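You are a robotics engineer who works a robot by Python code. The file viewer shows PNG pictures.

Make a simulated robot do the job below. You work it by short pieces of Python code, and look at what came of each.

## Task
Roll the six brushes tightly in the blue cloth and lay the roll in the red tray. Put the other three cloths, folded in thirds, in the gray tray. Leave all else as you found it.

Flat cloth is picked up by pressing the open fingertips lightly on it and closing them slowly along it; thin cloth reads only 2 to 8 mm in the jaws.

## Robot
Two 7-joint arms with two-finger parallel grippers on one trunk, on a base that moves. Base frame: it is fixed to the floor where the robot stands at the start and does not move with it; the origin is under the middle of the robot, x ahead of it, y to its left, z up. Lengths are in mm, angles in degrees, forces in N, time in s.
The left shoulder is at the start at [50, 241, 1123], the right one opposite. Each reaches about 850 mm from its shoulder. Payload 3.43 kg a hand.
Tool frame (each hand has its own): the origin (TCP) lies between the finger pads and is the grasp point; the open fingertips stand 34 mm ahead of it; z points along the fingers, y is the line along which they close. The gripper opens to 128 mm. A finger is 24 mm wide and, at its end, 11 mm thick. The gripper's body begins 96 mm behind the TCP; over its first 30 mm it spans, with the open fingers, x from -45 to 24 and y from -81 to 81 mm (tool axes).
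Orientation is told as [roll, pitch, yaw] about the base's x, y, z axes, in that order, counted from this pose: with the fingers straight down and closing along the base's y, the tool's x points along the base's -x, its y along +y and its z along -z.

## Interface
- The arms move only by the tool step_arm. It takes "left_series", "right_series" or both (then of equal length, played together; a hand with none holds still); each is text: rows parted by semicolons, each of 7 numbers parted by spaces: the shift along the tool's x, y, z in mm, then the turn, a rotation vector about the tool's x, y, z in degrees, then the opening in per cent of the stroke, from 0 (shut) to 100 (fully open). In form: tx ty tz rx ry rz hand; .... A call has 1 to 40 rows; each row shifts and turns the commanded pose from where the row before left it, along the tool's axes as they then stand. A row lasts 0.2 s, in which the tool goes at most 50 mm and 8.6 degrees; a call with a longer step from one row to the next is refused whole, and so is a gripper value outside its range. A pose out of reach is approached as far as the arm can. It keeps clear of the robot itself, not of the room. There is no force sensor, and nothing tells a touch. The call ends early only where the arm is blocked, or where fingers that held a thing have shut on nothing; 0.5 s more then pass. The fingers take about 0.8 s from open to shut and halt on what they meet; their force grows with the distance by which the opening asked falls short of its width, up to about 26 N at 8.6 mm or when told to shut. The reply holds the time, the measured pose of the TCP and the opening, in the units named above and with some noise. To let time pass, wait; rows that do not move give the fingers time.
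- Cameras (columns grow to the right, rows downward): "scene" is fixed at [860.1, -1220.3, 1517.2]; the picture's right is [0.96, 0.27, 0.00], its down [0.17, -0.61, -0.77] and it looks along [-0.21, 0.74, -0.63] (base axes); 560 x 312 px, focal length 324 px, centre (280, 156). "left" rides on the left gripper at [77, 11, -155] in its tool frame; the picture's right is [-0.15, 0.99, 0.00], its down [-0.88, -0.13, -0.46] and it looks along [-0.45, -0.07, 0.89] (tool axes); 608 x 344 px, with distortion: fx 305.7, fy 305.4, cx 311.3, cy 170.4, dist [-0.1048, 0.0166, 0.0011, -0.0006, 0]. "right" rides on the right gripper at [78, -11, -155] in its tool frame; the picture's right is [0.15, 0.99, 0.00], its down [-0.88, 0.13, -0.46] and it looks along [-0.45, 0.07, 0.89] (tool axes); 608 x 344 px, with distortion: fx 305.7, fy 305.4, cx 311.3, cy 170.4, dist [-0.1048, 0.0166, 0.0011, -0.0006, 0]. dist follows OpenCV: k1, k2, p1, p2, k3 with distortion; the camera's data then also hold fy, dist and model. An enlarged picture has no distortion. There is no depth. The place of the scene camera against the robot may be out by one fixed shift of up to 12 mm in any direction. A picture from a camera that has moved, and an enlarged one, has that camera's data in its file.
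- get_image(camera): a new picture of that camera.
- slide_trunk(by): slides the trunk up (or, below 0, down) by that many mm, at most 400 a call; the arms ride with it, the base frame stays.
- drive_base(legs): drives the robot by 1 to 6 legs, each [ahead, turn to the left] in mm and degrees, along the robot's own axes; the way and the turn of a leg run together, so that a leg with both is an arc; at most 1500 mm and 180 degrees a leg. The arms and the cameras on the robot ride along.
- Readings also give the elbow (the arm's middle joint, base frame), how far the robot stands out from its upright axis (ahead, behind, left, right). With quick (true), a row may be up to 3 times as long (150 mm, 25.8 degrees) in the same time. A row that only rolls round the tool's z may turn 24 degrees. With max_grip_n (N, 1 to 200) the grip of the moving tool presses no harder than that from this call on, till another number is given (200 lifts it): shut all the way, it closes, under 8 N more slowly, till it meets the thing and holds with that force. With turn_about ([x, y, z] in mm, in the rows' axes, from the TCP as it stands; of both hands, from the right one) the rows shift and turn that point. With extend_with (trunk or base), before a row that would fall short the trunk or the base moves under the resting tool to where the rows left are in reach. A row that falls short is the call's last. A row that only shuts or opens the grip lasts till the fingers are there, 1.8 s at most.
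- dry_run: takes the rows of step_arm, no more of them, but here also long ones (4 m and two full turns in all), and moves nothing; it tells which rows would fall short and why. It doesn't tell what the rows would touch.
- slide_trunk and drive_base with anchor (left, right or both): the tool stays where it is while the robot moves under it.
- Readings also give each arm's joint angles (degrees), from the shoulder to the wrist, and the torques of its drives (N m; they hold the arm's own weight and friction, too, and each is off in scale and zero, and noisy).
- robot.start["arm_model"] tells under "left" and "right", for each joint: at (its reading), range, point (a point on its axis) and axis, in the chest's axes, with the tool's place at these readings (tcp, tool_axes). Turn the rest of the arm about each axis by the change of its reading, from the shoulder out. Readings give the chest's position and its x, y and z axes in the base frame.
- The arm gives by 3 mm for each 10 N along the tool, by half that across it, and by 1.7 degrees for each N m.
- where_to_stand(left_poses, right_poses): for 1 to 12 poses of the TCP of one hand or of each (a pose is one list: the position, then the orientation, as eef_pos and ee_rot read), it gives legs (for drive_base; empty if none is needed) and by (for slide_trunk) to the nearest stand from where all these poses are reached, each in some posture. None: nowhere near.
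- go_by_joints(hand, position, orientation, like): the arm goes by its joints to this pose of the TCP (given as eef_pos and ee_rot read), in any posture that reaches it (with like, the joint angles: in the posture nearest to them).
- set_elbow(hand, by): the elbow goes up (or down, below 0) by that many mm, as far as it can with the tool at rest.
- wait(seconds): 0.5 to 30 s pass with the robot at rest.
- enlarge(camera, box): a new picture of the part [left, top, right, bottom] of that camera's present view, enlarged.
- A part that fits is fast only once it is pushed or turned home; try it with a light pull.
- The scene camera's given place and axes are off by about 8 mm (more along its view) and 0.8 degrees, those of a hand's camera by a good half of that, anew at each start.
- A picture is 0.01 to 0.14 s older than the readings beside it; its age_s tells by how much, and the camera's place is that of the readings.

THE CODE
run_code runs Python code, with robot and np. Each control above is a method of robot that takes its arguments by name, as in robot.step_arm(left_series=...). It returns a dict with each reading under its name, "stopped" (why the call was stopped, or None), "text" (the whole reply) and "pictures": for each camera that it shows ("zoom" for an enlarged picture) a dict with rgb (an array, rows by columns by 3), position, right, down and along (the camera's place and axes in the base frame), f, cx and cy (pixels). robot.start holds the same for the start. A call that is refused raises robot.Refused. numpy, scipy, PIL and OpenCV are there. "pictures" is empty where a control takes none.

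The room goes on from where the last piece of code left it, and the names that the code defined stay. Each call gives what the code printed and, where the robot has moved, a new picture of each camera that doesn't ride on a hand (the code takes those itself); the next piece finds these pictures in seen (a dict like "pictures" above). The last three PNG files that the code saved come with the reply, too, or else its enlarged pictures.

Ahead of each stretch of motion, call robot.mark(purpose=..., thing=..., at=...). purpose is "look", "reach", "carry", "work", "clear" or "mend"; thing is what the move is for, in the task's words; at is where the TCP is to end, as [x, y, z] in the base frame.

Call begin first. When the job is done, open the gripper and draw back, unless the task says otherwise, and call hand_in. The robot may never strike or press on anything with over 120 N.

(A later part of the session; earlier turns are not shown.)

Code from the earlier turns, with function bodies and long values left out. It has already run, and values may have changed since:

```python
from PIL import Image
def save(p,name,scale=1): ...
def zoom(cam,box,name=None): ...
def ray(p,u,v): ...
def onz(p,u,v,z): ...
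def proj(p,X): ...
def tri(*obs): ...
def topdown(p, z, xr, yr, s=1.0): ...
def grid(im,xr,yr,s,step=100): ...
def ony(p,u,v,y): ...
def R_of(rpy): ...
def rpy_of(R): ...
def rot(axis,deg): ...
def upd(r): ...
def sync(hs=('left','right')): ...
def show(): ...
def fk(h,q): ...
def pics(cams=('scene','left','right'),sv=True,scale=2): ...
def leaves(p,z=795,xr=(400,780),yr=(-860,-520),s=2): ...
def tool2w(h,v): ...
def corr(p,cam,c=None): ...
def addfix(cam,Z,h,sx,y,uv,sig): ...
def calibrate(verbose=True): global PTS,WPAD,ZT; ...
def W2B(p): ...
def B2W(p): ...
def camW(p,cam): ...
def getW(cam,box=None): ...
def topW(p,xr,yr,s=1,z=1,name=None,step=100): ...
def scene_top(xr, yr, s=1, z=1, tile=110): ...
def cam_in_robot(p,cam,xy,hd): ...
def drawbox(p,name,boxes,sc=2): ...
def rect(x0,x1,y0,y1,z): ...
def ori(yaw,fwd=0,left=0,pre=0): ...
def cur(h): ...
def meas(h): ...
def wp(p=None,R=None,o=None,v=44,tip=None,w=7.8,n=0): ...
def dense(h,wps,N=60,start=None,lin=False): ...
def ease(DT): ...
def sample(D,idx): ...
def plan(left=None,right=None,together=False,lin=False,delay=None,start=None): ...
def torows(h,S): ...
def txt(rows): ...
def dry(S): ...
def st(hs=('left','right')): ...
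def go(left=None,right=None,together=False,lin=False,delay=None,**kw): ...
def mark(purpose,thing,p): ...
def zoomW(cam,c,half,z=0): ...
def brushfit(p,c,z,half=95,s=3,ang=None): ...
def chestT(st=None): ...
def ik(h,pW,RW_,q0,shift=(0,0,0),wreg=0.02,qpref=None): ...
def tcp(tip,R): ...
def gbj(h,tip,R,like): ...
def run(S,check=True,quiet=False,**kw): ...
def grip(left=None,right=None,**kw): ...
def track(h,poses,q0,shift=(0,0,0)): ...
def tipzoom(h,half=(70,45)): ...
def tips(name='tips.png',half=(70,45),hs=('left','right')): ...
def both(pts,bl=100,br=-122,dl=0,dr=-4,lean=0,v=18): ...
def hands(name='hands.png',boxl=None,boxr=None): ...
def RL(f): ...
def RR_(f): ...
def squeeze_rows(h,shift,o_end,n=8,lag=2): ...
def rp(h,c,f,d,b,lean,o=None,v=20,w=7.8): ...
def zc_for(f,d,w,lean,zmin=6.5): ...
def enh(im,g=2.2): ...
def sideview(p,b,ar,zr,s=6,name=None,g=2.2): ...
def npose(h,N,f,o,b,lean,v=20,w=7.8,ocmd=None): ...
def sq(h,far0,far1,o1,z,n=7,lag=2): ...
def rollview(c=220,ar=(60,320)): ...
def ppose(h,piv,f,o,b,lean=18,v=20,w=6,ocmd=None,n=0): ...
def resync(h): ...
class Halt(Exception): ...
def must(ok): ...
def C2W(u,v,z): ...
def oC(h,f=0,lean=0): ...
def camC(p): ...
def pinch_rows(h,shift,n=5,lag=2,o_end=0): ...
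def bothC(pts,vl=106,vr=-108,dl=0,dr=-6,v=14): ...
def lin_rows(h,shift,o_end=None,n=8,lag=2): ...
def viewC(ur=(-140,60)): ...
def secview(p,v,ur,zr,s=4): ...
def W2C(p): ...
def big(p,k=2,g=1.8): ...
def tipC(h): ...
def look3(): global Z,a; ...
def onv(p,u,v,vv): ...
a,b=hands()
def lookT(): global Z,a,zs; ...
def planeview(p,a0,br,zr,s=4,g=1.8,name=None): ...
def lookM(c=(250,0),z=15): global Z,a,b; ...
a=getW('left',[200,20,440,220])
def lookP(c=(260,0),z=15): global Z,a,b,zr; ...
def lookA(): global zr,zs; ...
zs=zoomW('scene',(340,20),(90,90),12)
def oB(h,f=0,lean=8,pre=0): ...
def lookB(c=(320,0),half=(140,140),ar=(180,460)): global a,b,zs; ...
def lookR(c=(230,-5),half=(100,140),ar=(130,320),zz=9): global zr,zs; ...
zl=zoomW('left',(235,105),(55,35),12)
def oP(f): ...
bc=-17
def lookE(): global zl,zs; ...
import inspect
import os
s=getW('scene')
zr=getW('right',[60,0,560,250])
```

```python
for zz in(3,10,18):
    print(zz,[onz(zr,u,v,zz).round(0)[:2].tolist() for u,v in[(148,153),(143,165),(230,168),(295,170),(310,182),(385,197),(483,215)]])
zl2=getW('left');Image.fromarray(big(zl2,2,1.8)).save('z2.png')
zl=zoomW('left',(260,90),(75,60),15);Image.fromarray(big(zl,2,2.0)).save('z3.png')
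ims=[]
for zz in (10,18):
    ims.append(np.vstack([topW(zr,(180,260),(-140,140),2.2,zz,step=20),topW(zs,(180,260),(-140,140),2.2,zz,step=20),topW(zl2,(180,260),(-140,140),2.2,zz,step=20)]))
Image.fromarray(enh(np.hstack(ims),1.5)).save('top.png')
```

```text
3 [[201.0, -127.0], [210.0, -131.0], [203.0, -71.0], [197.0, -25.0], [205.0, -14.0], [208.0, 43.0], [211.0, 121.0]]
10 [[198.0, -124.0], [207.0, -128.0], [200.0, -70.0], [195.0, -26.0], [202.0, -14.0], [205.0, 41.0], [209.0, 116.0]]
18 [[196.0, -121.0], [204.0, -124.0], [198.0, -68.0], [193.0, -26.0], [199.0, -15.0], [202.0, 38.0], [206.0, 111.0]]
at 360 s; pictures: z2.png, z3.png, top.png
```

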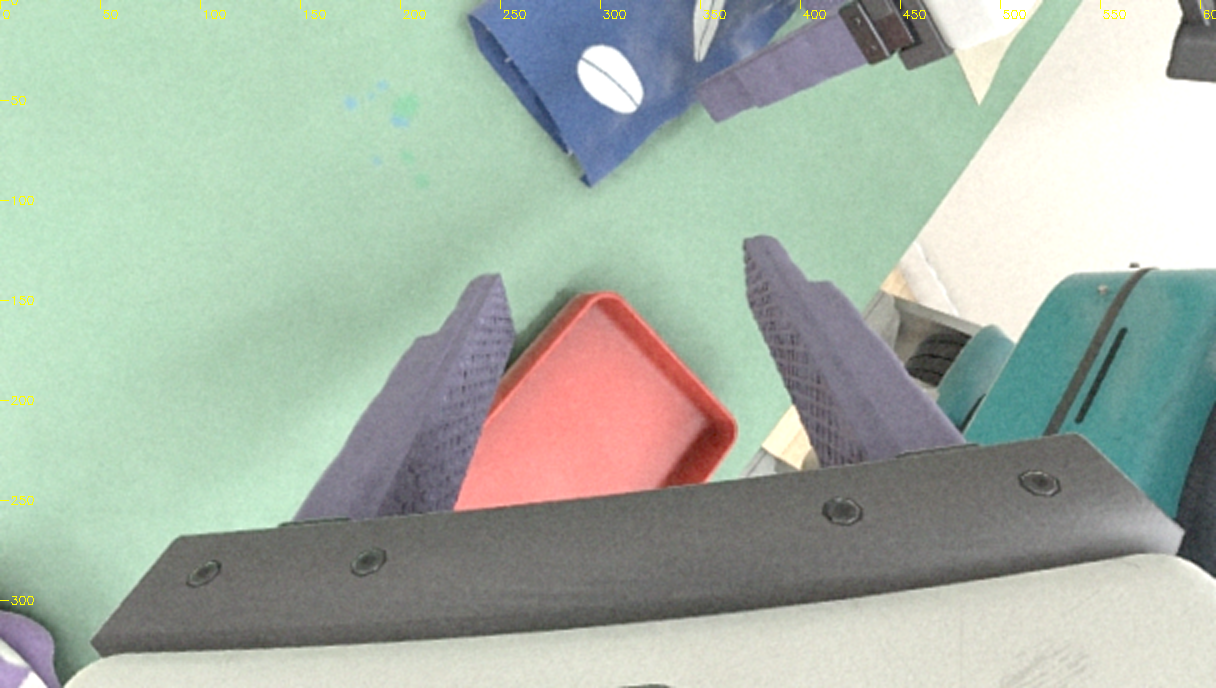

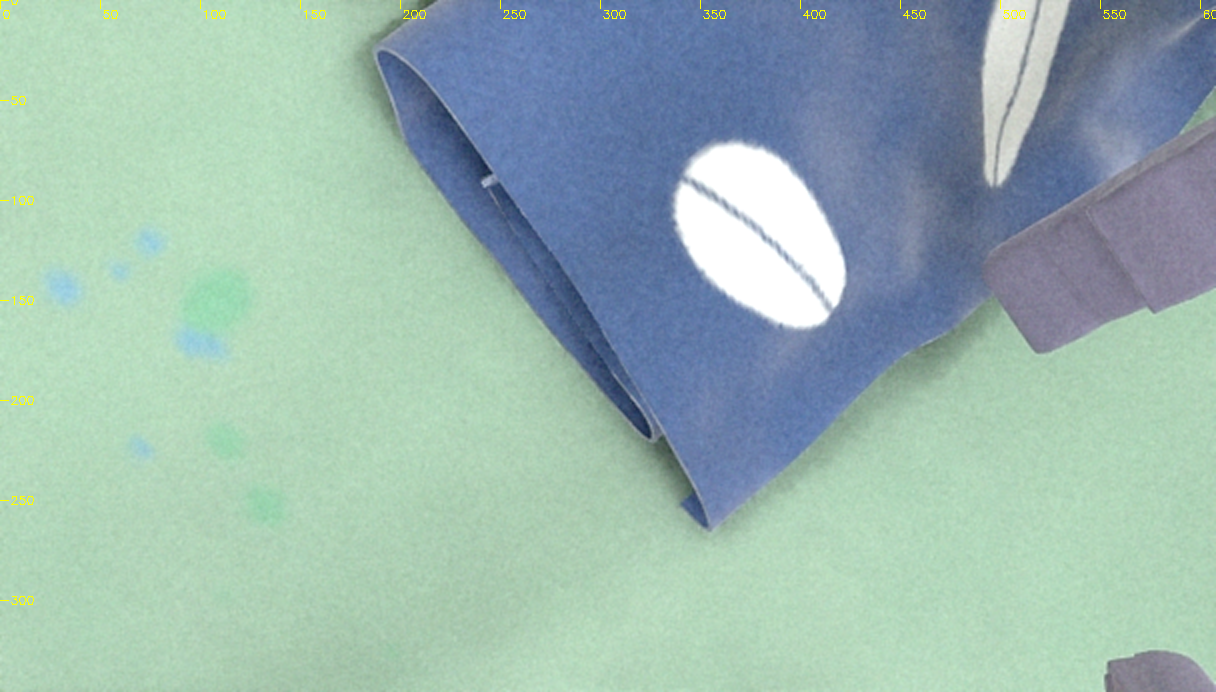

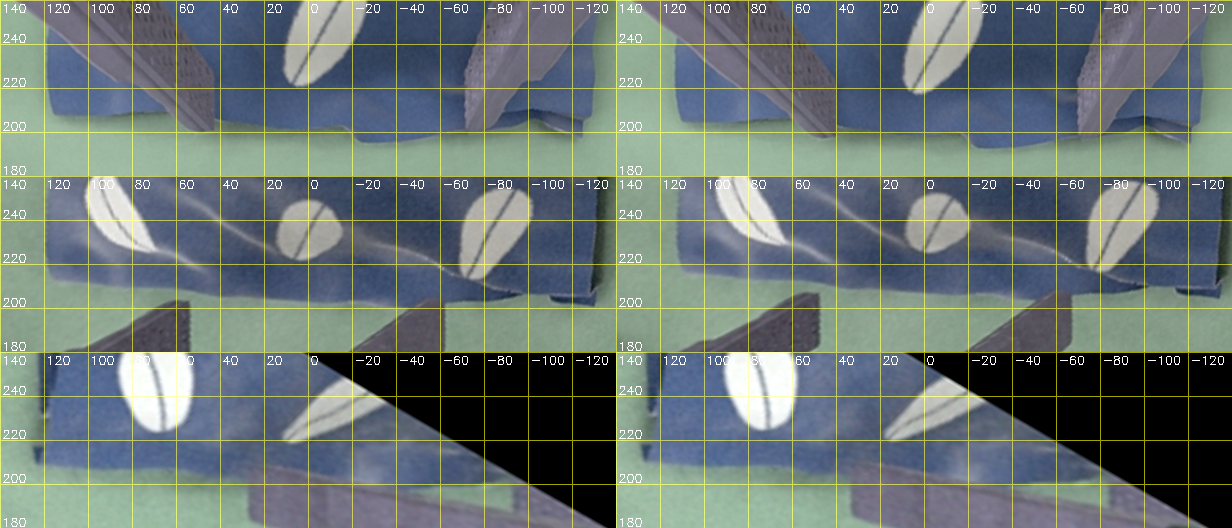

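```python
mark('work','draw the blue cloth snug round the brushes',tcp([176,bc,2.2],oP(0)))
must(go(right=[wp(tip=[207,bc,14],R=oP(0),v=14),wp(tip=[206,bc,2.2],R=oP(0),v=6),wp(tip=[176,bc,2.2],R=oP(0),v=7)],lin=True))
lookE()
Image.fromarray(enh(topW(zs,(160,340),(-140,140),4,12,step=10),1.4)).save('top.png')
```

```text
right tip [178.3 -15.6   5. ] err [2.2 1.3 2.8] rerr 0.5 open 100.5 q [108, 9, -119, 104, -78, 62, -93] t 362.5
at 362 s; pictures: scene, z2.png, z1.png, top.png
```

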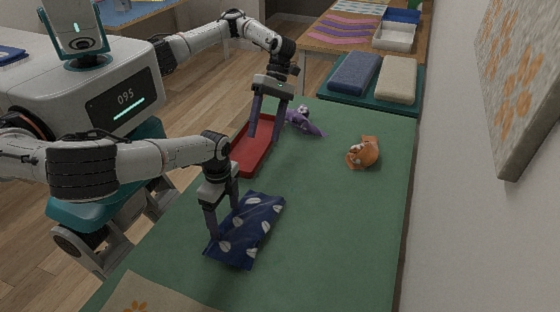

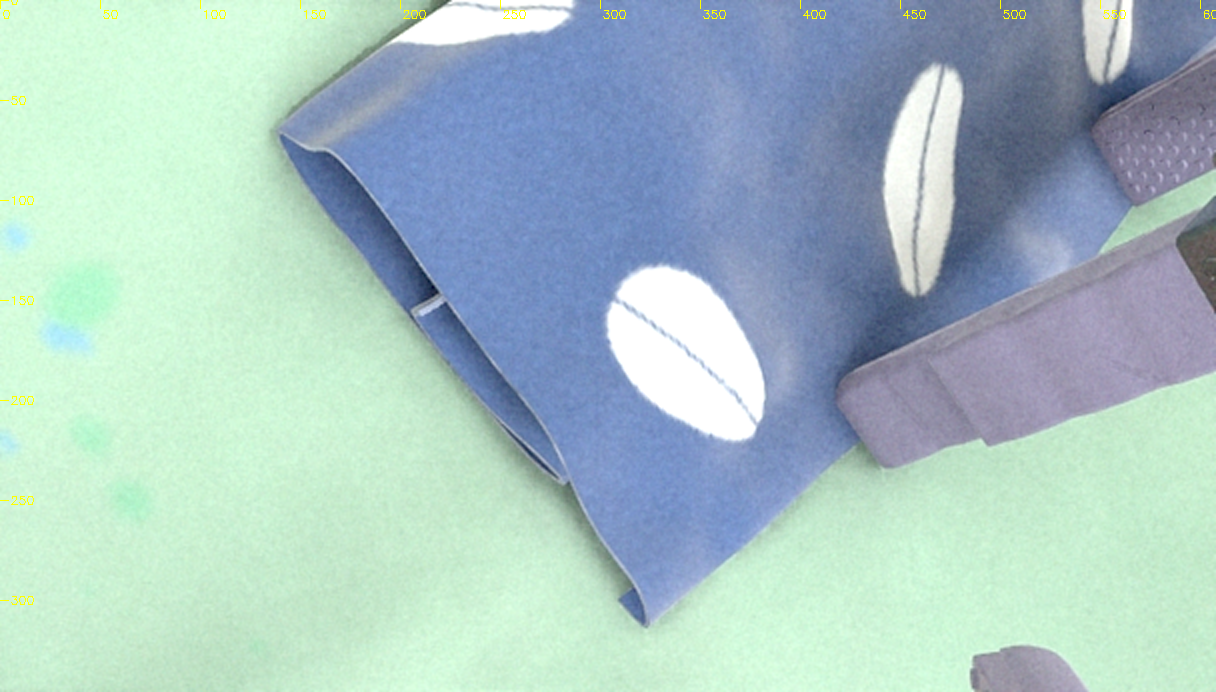

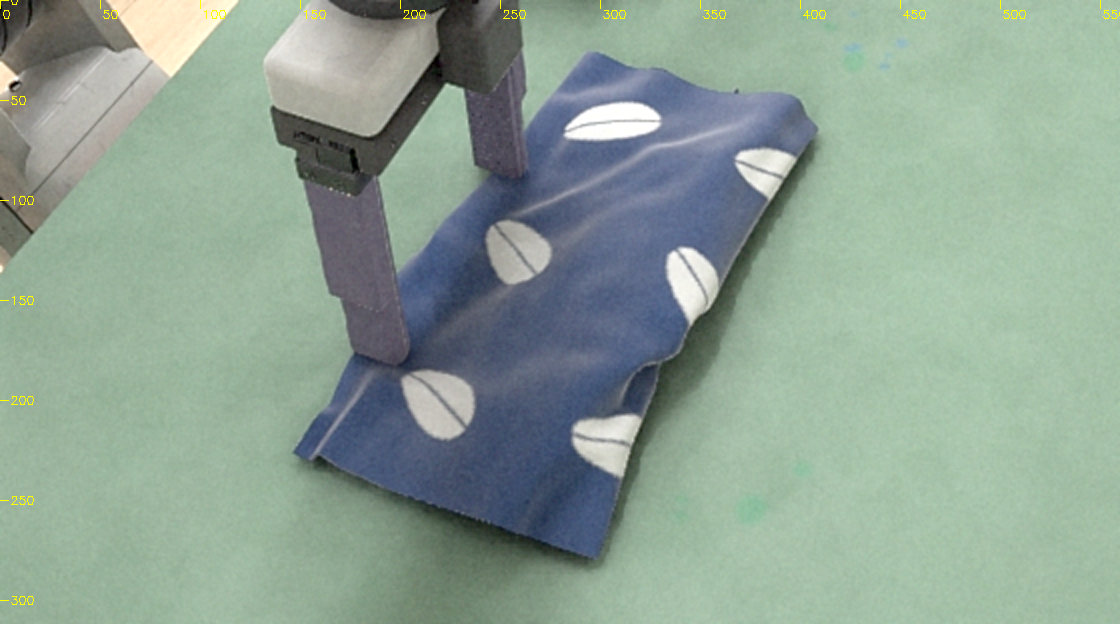

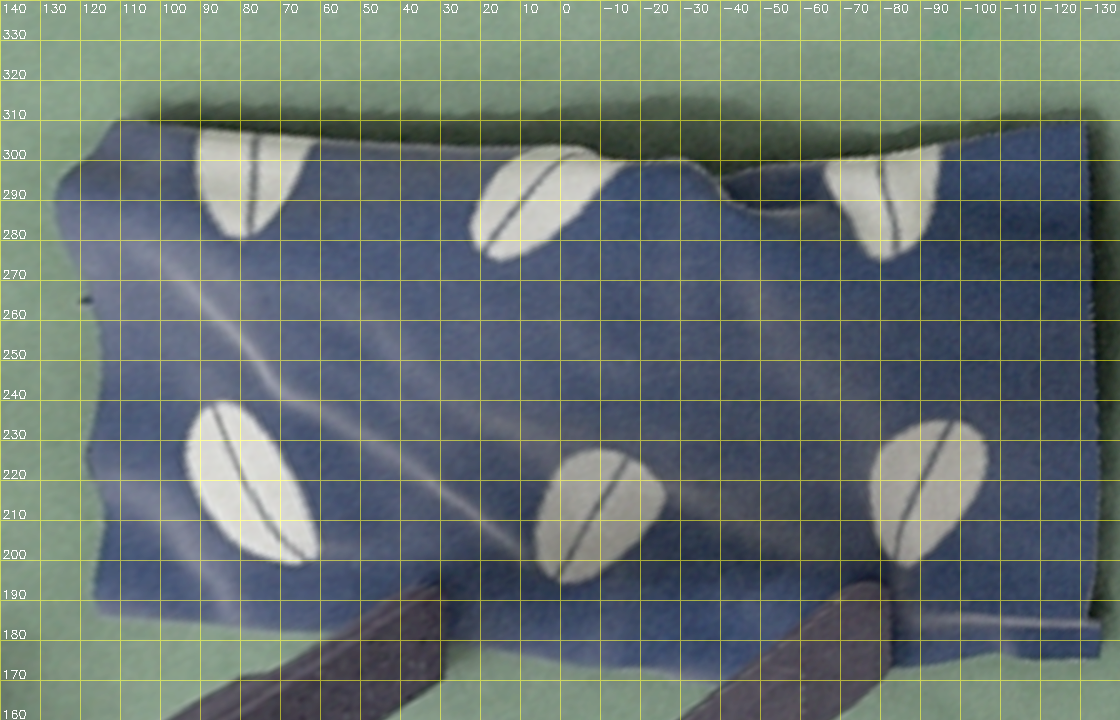

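```python
oC=ori(90)
Sx=plan(right=[wp(tip=[178,bc,18],R=oP(6),v=14),wp(tip=[185,bc,30],R=oP(42),o=60,v=20)],
        left=[wp(tip=[250,60,110],R=ori(105,left=-10),o=112),wp(tip=[260,bc,55],R=oC,o=112,v=30),wp(tip=[260,bc,8.3],R=oC,v=12)],delay={'left':2})
print(len(Sx['left']),dry(Sx))
S2=plan(right=[wp(tip=[220,bc,11],R=oP(42)),wp(tip=[172,bc,11],R=oP(42))],left=[wp(tip=[265,bc,8.3],R=oC,o=48)],start={h:Sx[h][-1] for h in Sx})
print(dry({h:Sx[h]+S2[h] for h in Sx}))
print(track('right',[([185,bc,30],oP(42)),([220,bc,11],oP(42)),([172,bc,11],oP(42))],[108, 9, -119, 104, -78, 62, -93]))
```

```text
17 every row is in reach
every row is in reach
[([100, 1, -118, 130, -132, 92, -44], 0.0, [154.0, -236.0, 373.0]), ([98, 4, -120, 124, -136, 87, -49], 0.0, [156.0, -251.0, 360.0]), ([95, 0, -119, 129, -136, 95, -42], 0.0, [156.0, -230.0, 345.0])]
at 362 s; pictures: scene
```

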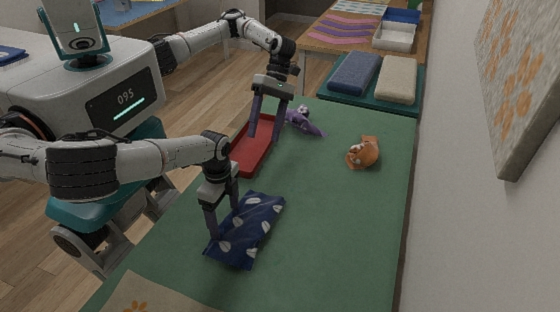

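```python
mark('reach','roll of brushes in the blue cloth',tcp([260,bc,8.3],oC))
must(run(Sx))
mark('work','push the brushes together inside the blue cloth',tcp([265,bc,8.3],oC))
must(run({'left':lin_rows('left',[5,0,0],o_end=52,n=9,lag=1)}))
def lookC(c=(250,-10)):
    global zs,a,b
    zs=zoomW('scene',c,(100,140),12);Image.fromarray(big(zs,2,1.8)).save('z1.png')
    a=getW('left',[150,0,480,260]);b=getW('right',[130,0,490,260])
    A=big(a,1,1.8);Bq=big(b,1,1.8);hh=min(A.shape[0],Bq.shape[0])
    Image.fromarray(np.hstack([A[:hh],Bq[:hh]])).save('z2.png')
    Image.fromarray(enh(topW(zs,(150,340),(-140,140),4,12,step=10),1.4)).save('top.png')
lookC()
```

```text
left tip [258.3 -17.3   5.9] err [-1.7 -0.4 -2.4] rerr 0.2 open 112.0 q [97, 7, -109, 83, -81, 74, -17] t 366.2
right tip [186.6 -16.9  30.4] err [ 1.8 -0.1  0.5] rerr 0.5 open 60.5 q [117, -9, -127, 130, -125, 75, -32] t 366.2
left tip [263.6 -17.3   7. ] err [-1.4 -0.5 -1.3] rerr 0.4 open 57.4 q [97, 7, -108, 81, -80, 74, -18] t 369.7
at 370 s; pictures: scene, z1.png, z2.png, top.png
```

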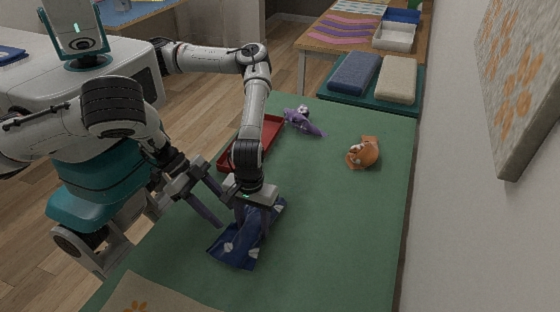

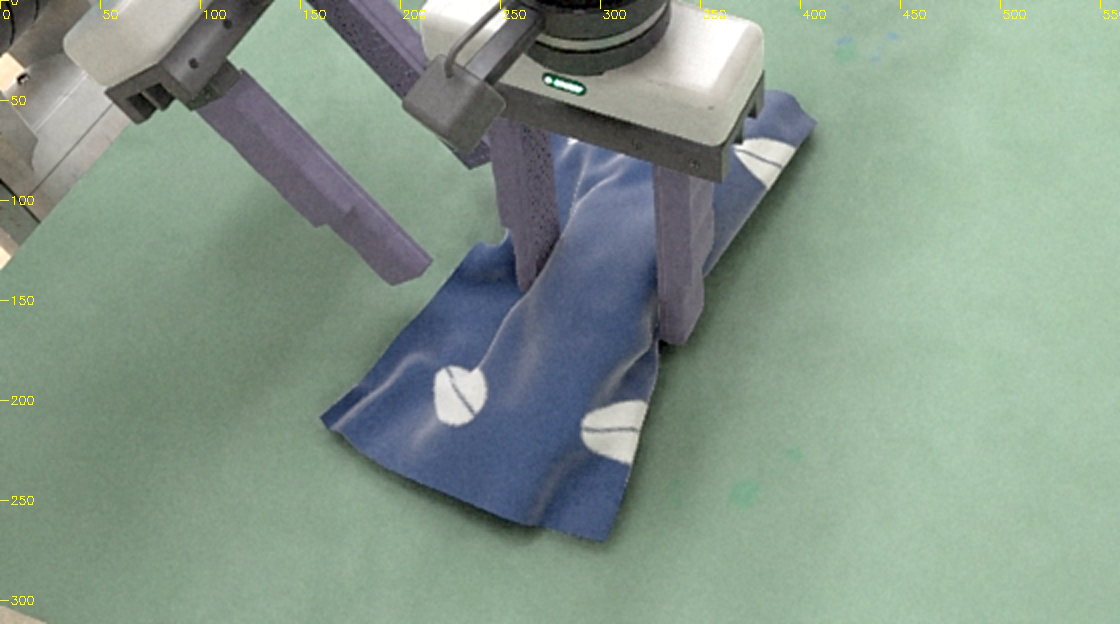

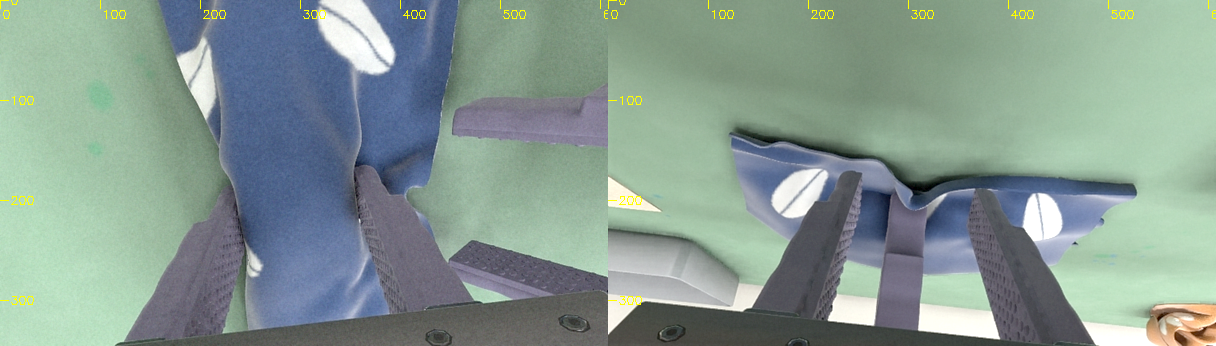

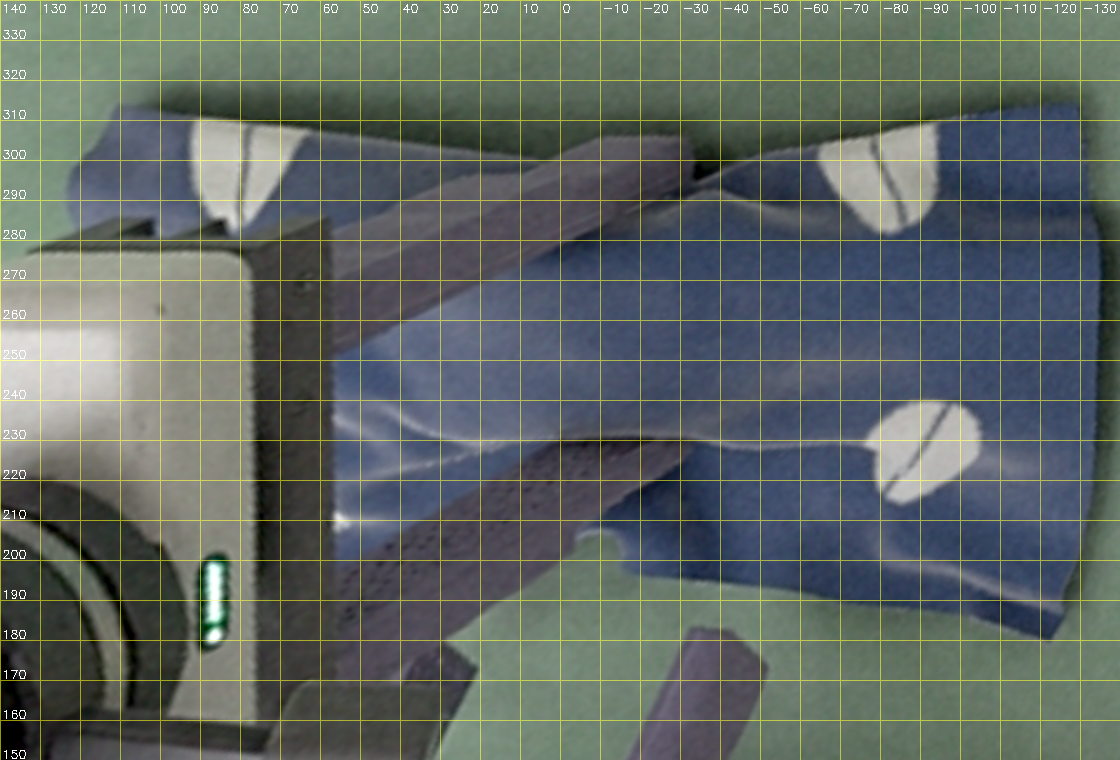

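```python
must(run({'left':lin_rows('left',[1,0,0],o_end=42,n=4,lag=1)}))
lookC()
```

```text
left tip [264.2 -17.    6.8] err [-1.7 -0.2 -1.5] rerr 0.4 open 57.0 q [97, 7, -108, 81, -80, 74, -18] t 370.7
at 371 s; pictures: scene, z1.png, z2.png, top.png
```

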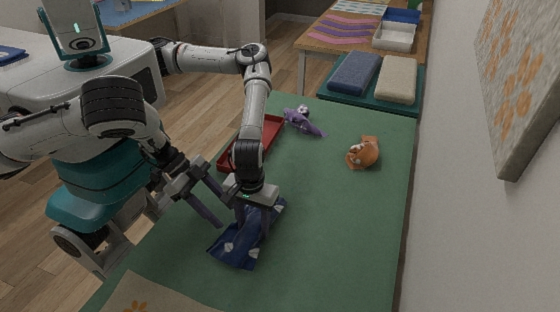

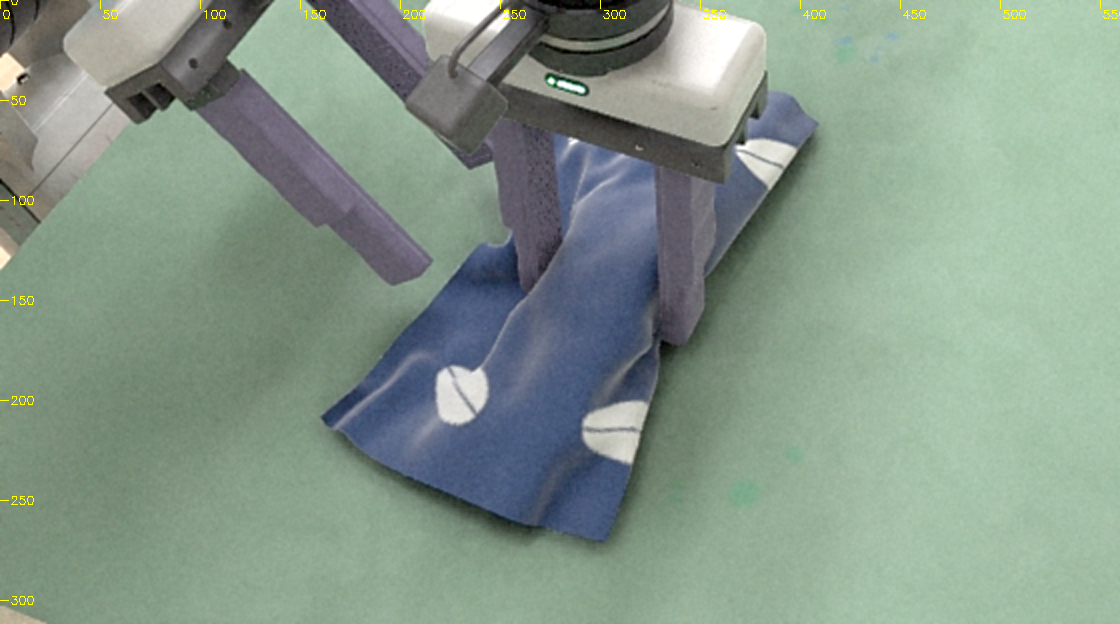

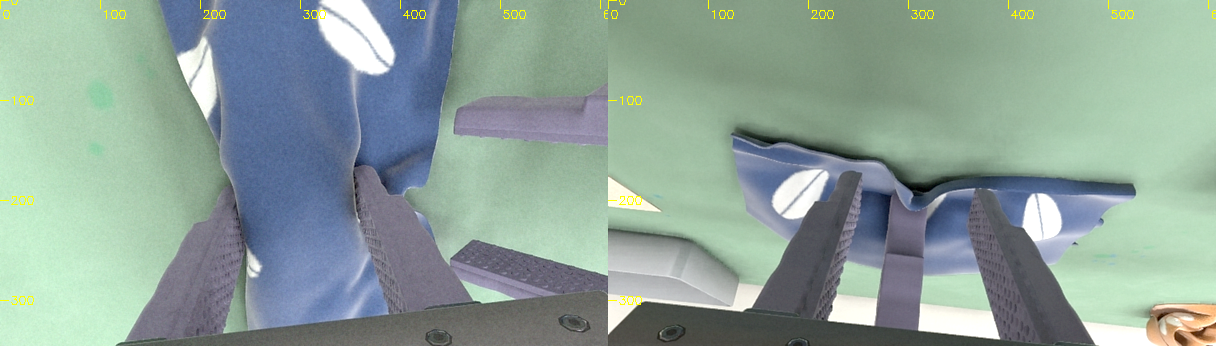

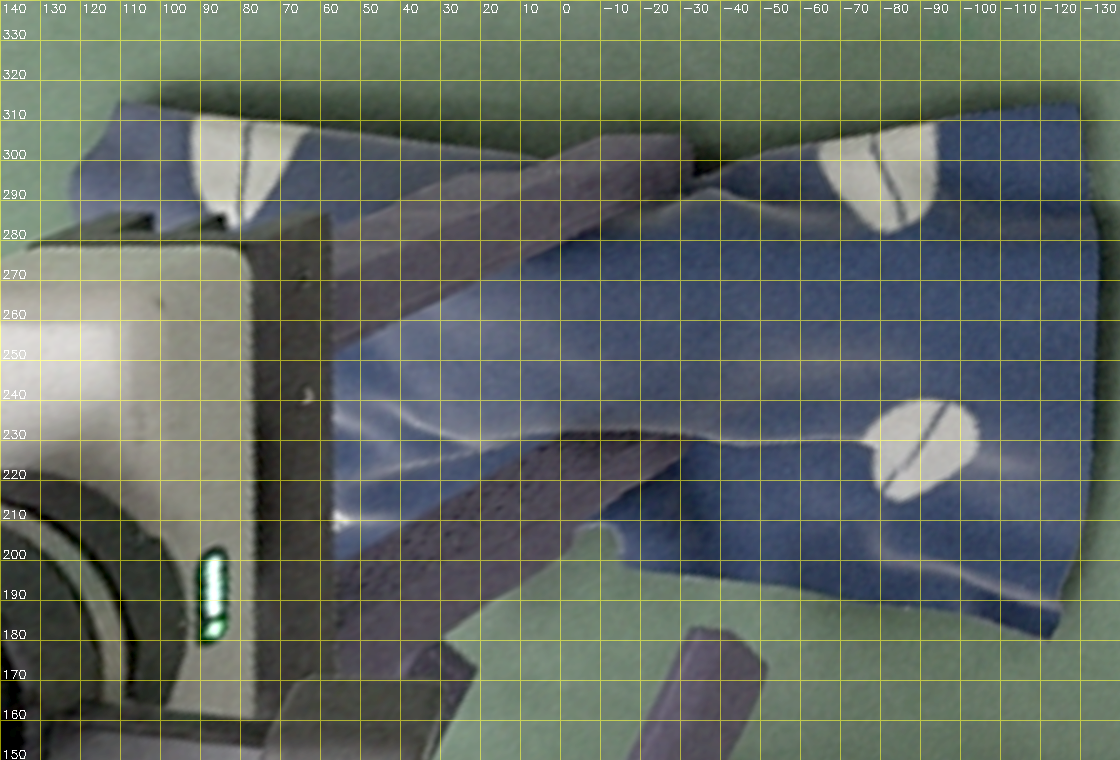

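```python
p,R,o=cur('left')
S={'left':[(p+[0,0,dz],R,41) for dz in (0,0,2,5,8,11,13,13,13)]}
must(run(S,max_grip_n=1.5))
lookC()
```

```text
left tip [265.1 -17.1  19.1] err [-0.8 -0.  -2.2] rerr 0.2 open 57.1 q [98, 7, -108, 81, -80, 75, -18] t 373.0
at 374 s; pictures: scene, z1.png, z2.png, top.png
```

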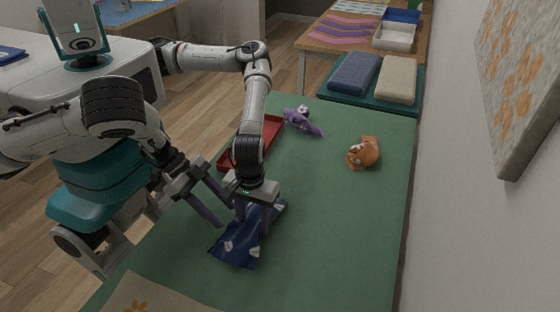

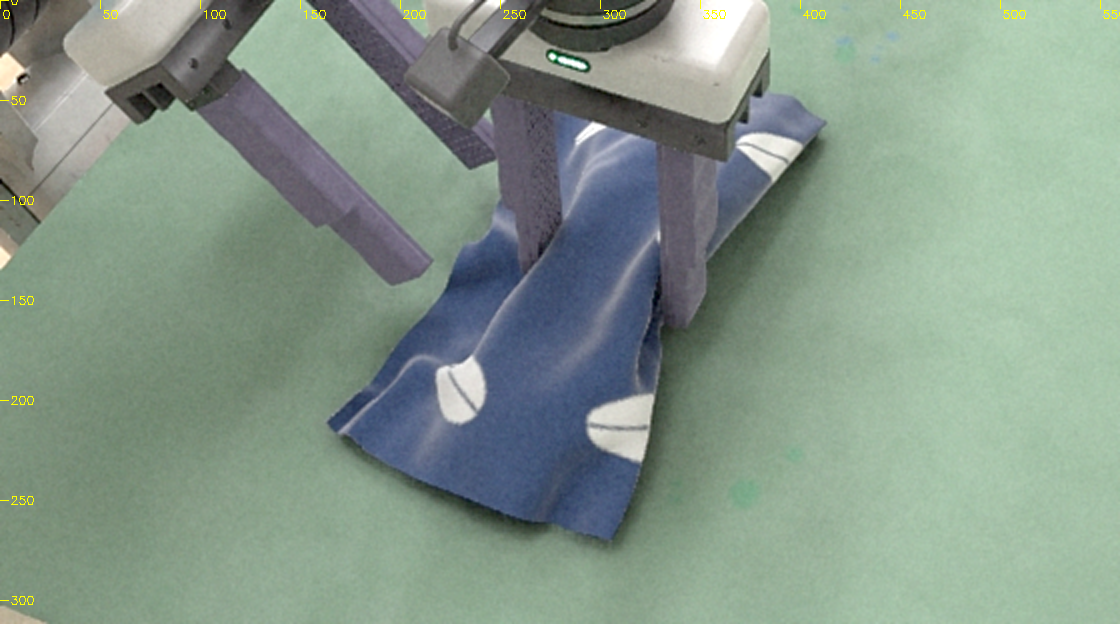

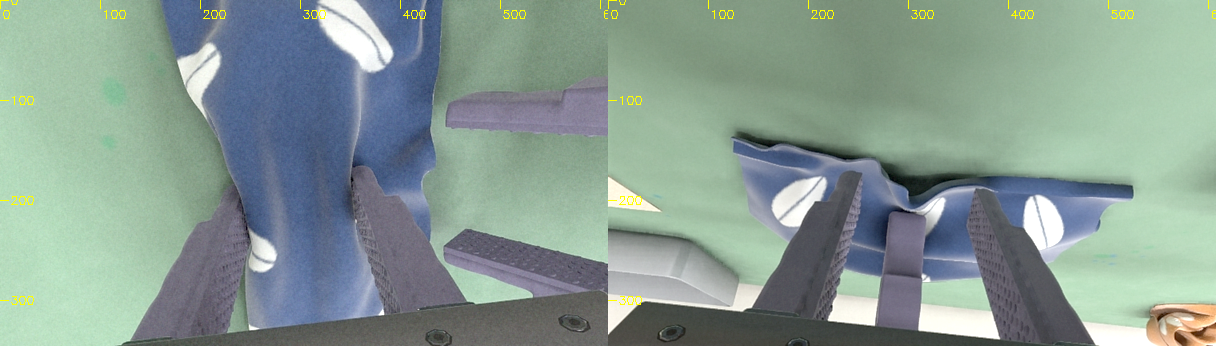

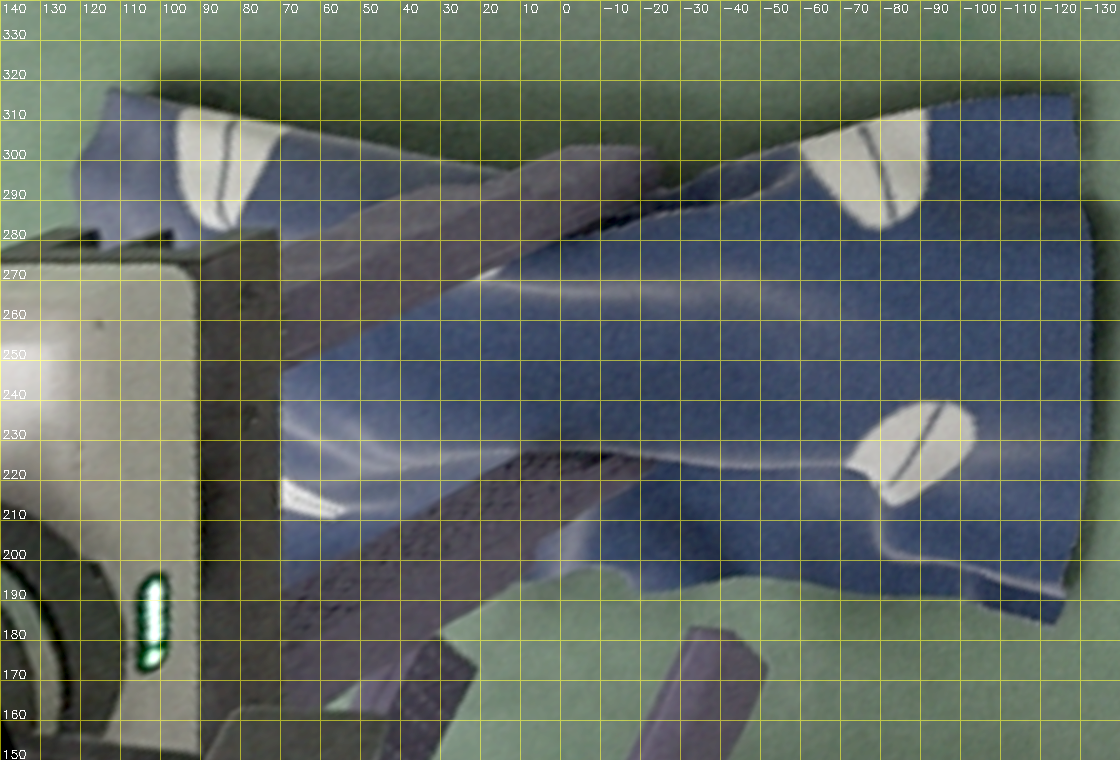

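```python
r=robot.get_image(camera='left');print(r['text'][:900])
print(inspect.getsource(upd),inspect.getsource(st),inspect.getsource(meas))
lookC()
```

```text
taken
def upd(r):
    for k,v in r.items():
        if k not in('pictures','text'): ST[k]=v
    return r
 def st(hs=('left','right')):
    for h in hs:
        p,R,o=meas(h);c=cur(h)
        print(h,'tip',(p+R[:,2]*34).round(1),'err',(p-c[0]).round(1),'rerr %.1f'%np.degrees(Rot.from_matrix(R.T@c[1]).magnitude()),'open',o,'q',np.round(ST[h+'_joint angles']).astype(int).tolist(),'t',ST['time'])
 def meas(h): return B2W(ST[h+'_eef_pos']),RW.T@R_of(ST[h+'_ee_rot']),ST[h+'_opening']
at 374 s; pictures: z1.png, z2.png, top.png
```

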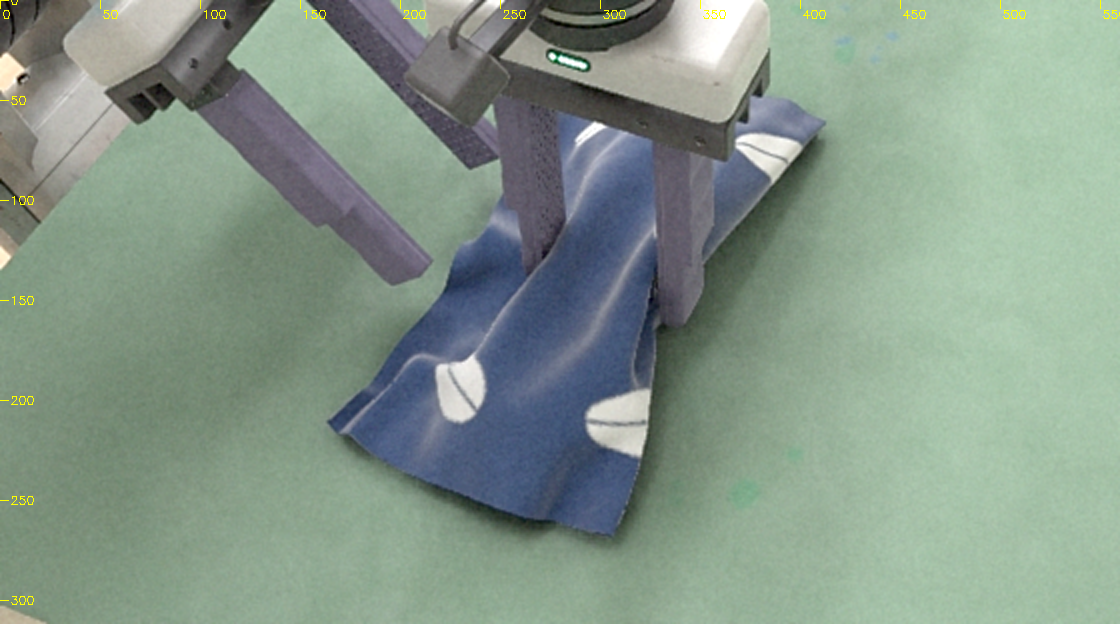

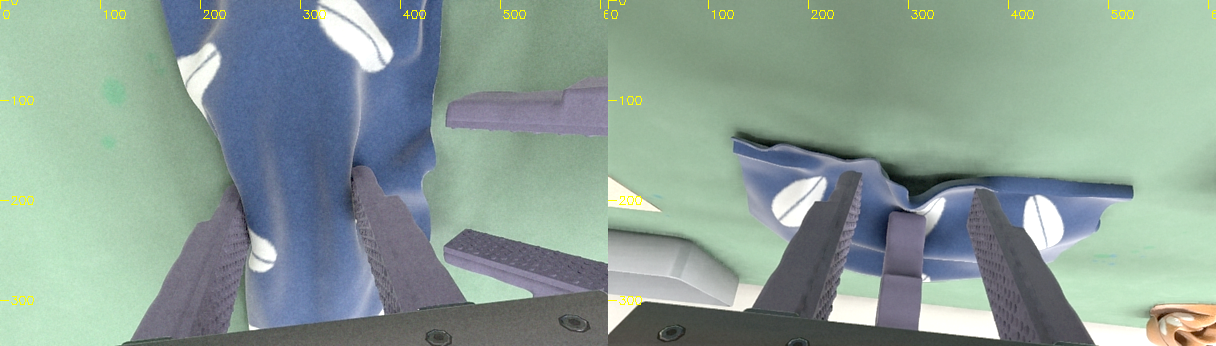

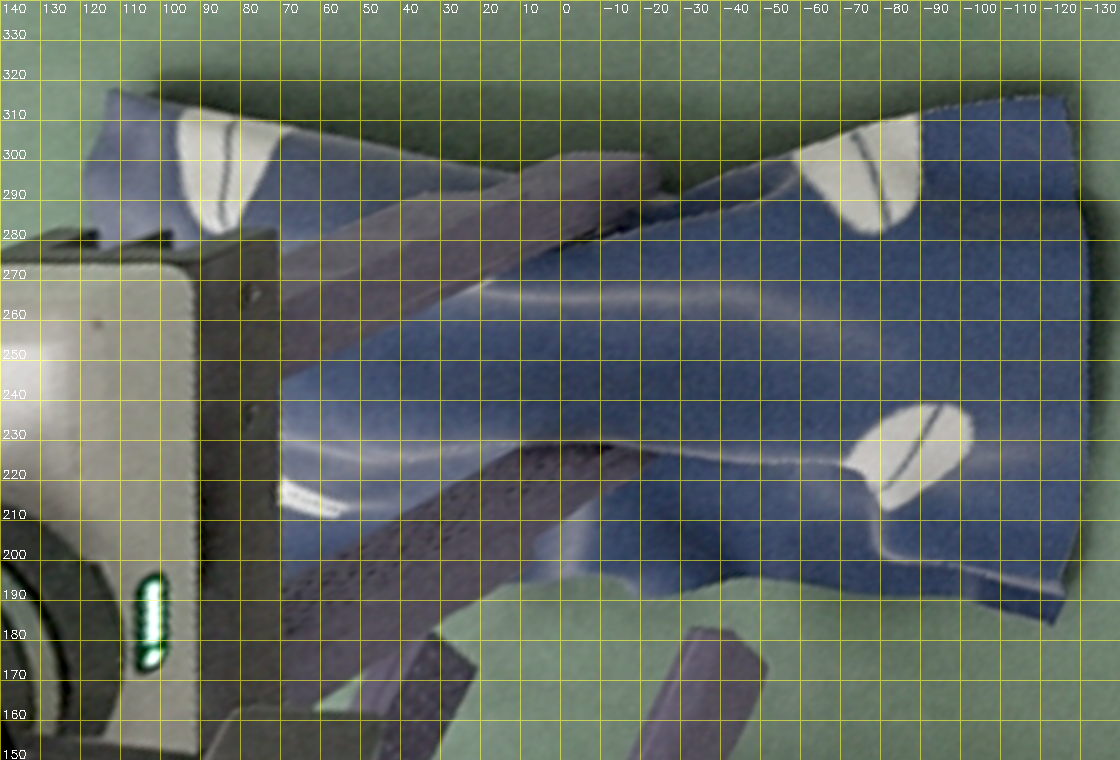

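```python
upd(robot.wait(seconds=1.0));st(['left']);lookC()
```

```text
left tip [265.3 -17.1  19.3] err [-0.7 -0.  -2. ] rerr 0.1 open 53.8 q [98, 7, -108, 81, -80, 75, -18] t 374.9
at 375 s; pictures: scene, z1.png, z2.png, top.png
```

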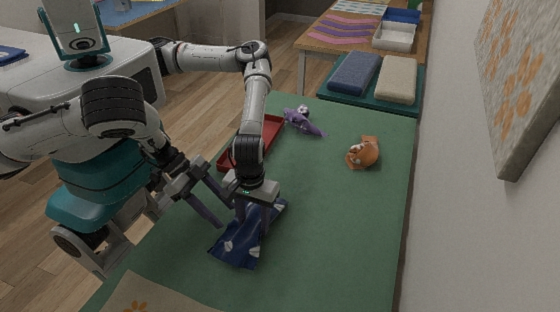

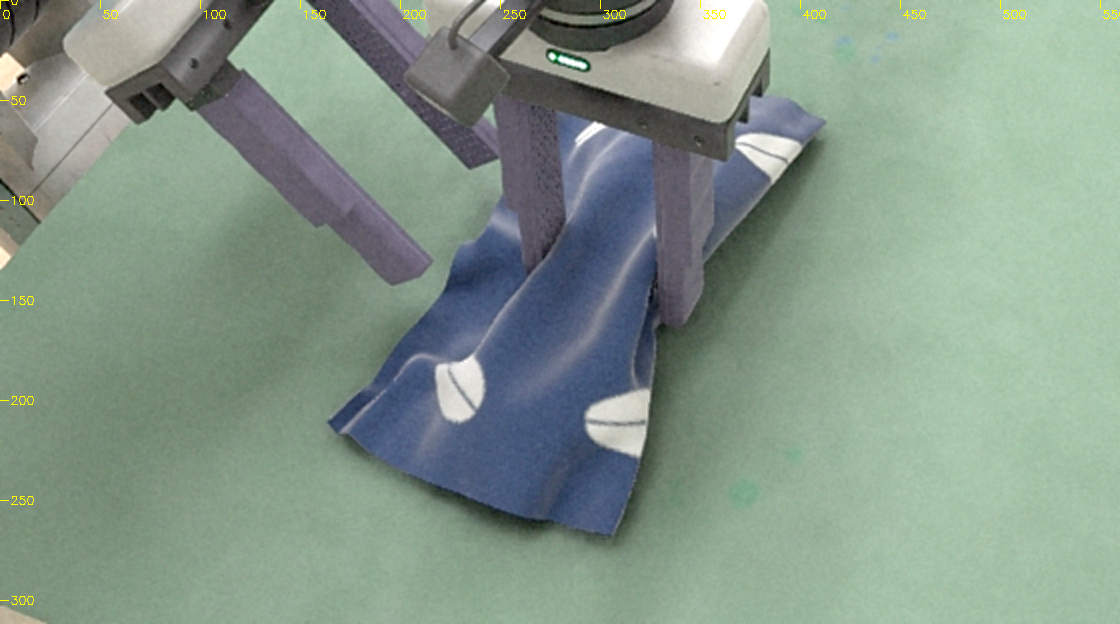

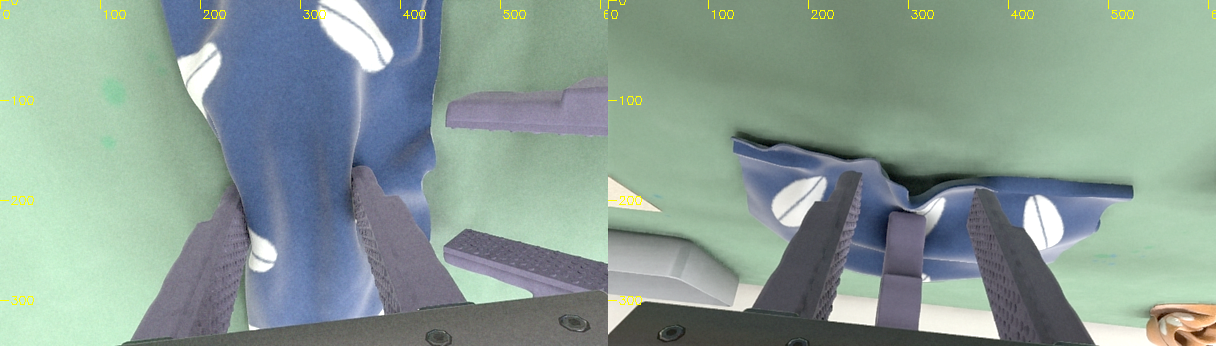

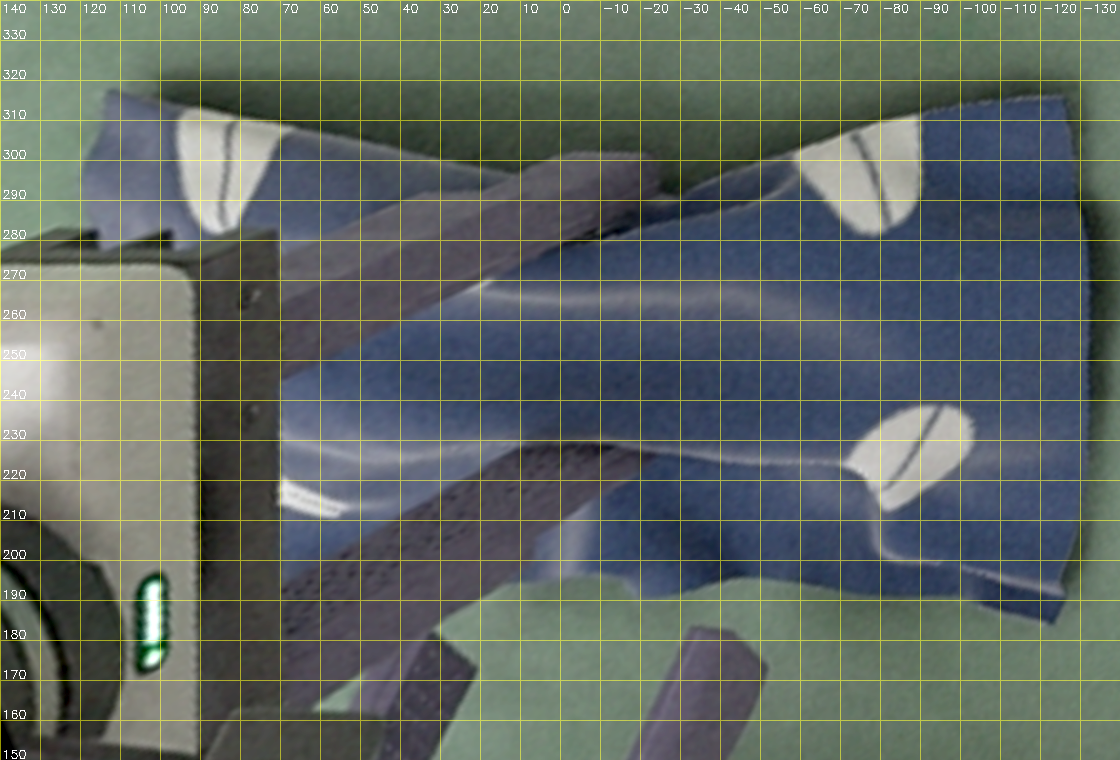

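```python
p,R,o=cur('left')
S={'left':[(p+[0,0,dz],R,o_) for dz,o_ in ((0.3,45),(0.6,43),(0.9,41),(1.2,41))]}
must(run(S,max_grip_n=200))
lookC()
```

```text
STOP stopped in row 4 (left hand): the held thing left the tool; the commanded pose is now the measured one {'stopped in row 4 (left hand)': 'the held thing left the tool; the commanded pose is now the measured one'}
left tip [265.4 -17.   20.3] err [0. 0. 0.] rerr 0.0 open 40.2 q [98, 7, -107, 81, -80, 75, -18] t 376.2
right tip [186.6 -16.9  30.4] err [ 1.8 -0.1  0.5] rerr 0.5 open 60.5 q [117, -9, -127, 130, -125, 75, -32] t 376.2
Traceback (most recent call last):
  File "code167", line 3, in <module>
    must(run(S,max_grip_n=200))
    ~~~~^^^^^^^^^^^^^^^^^^^^^^^
  File "code58", line 4, in must
    if not ok: raise Halt('stopped')
               ^^^^^^^^^^^^^^^^^^^^^
Halt: stopped
at 376 s; pictures: scene
```

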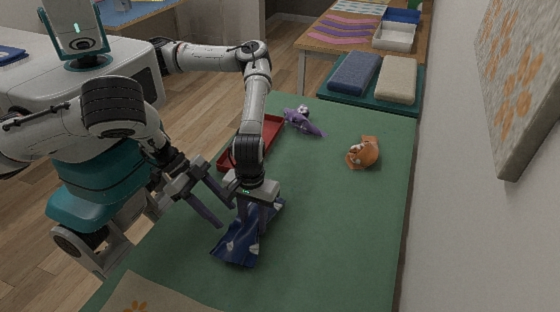

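```python
lookC();print(cur('left'))
b=getW('right',[200,100,420,240]);Image.fromarray(big(b,2,2.2)).save('z3.png')
```

```text
(array([265.35054372, -17.00167467,  54.3       ]), array([[ 0.00174533, -0.99999848,  0.        ],
       [-0.99999848, -0.00174533,  0.        ],
       [ 0.        ,  0.        , -1.        ]]), np.float64(42.0))
at 377 s; pictures: z2.png, top.png, z3.png
```

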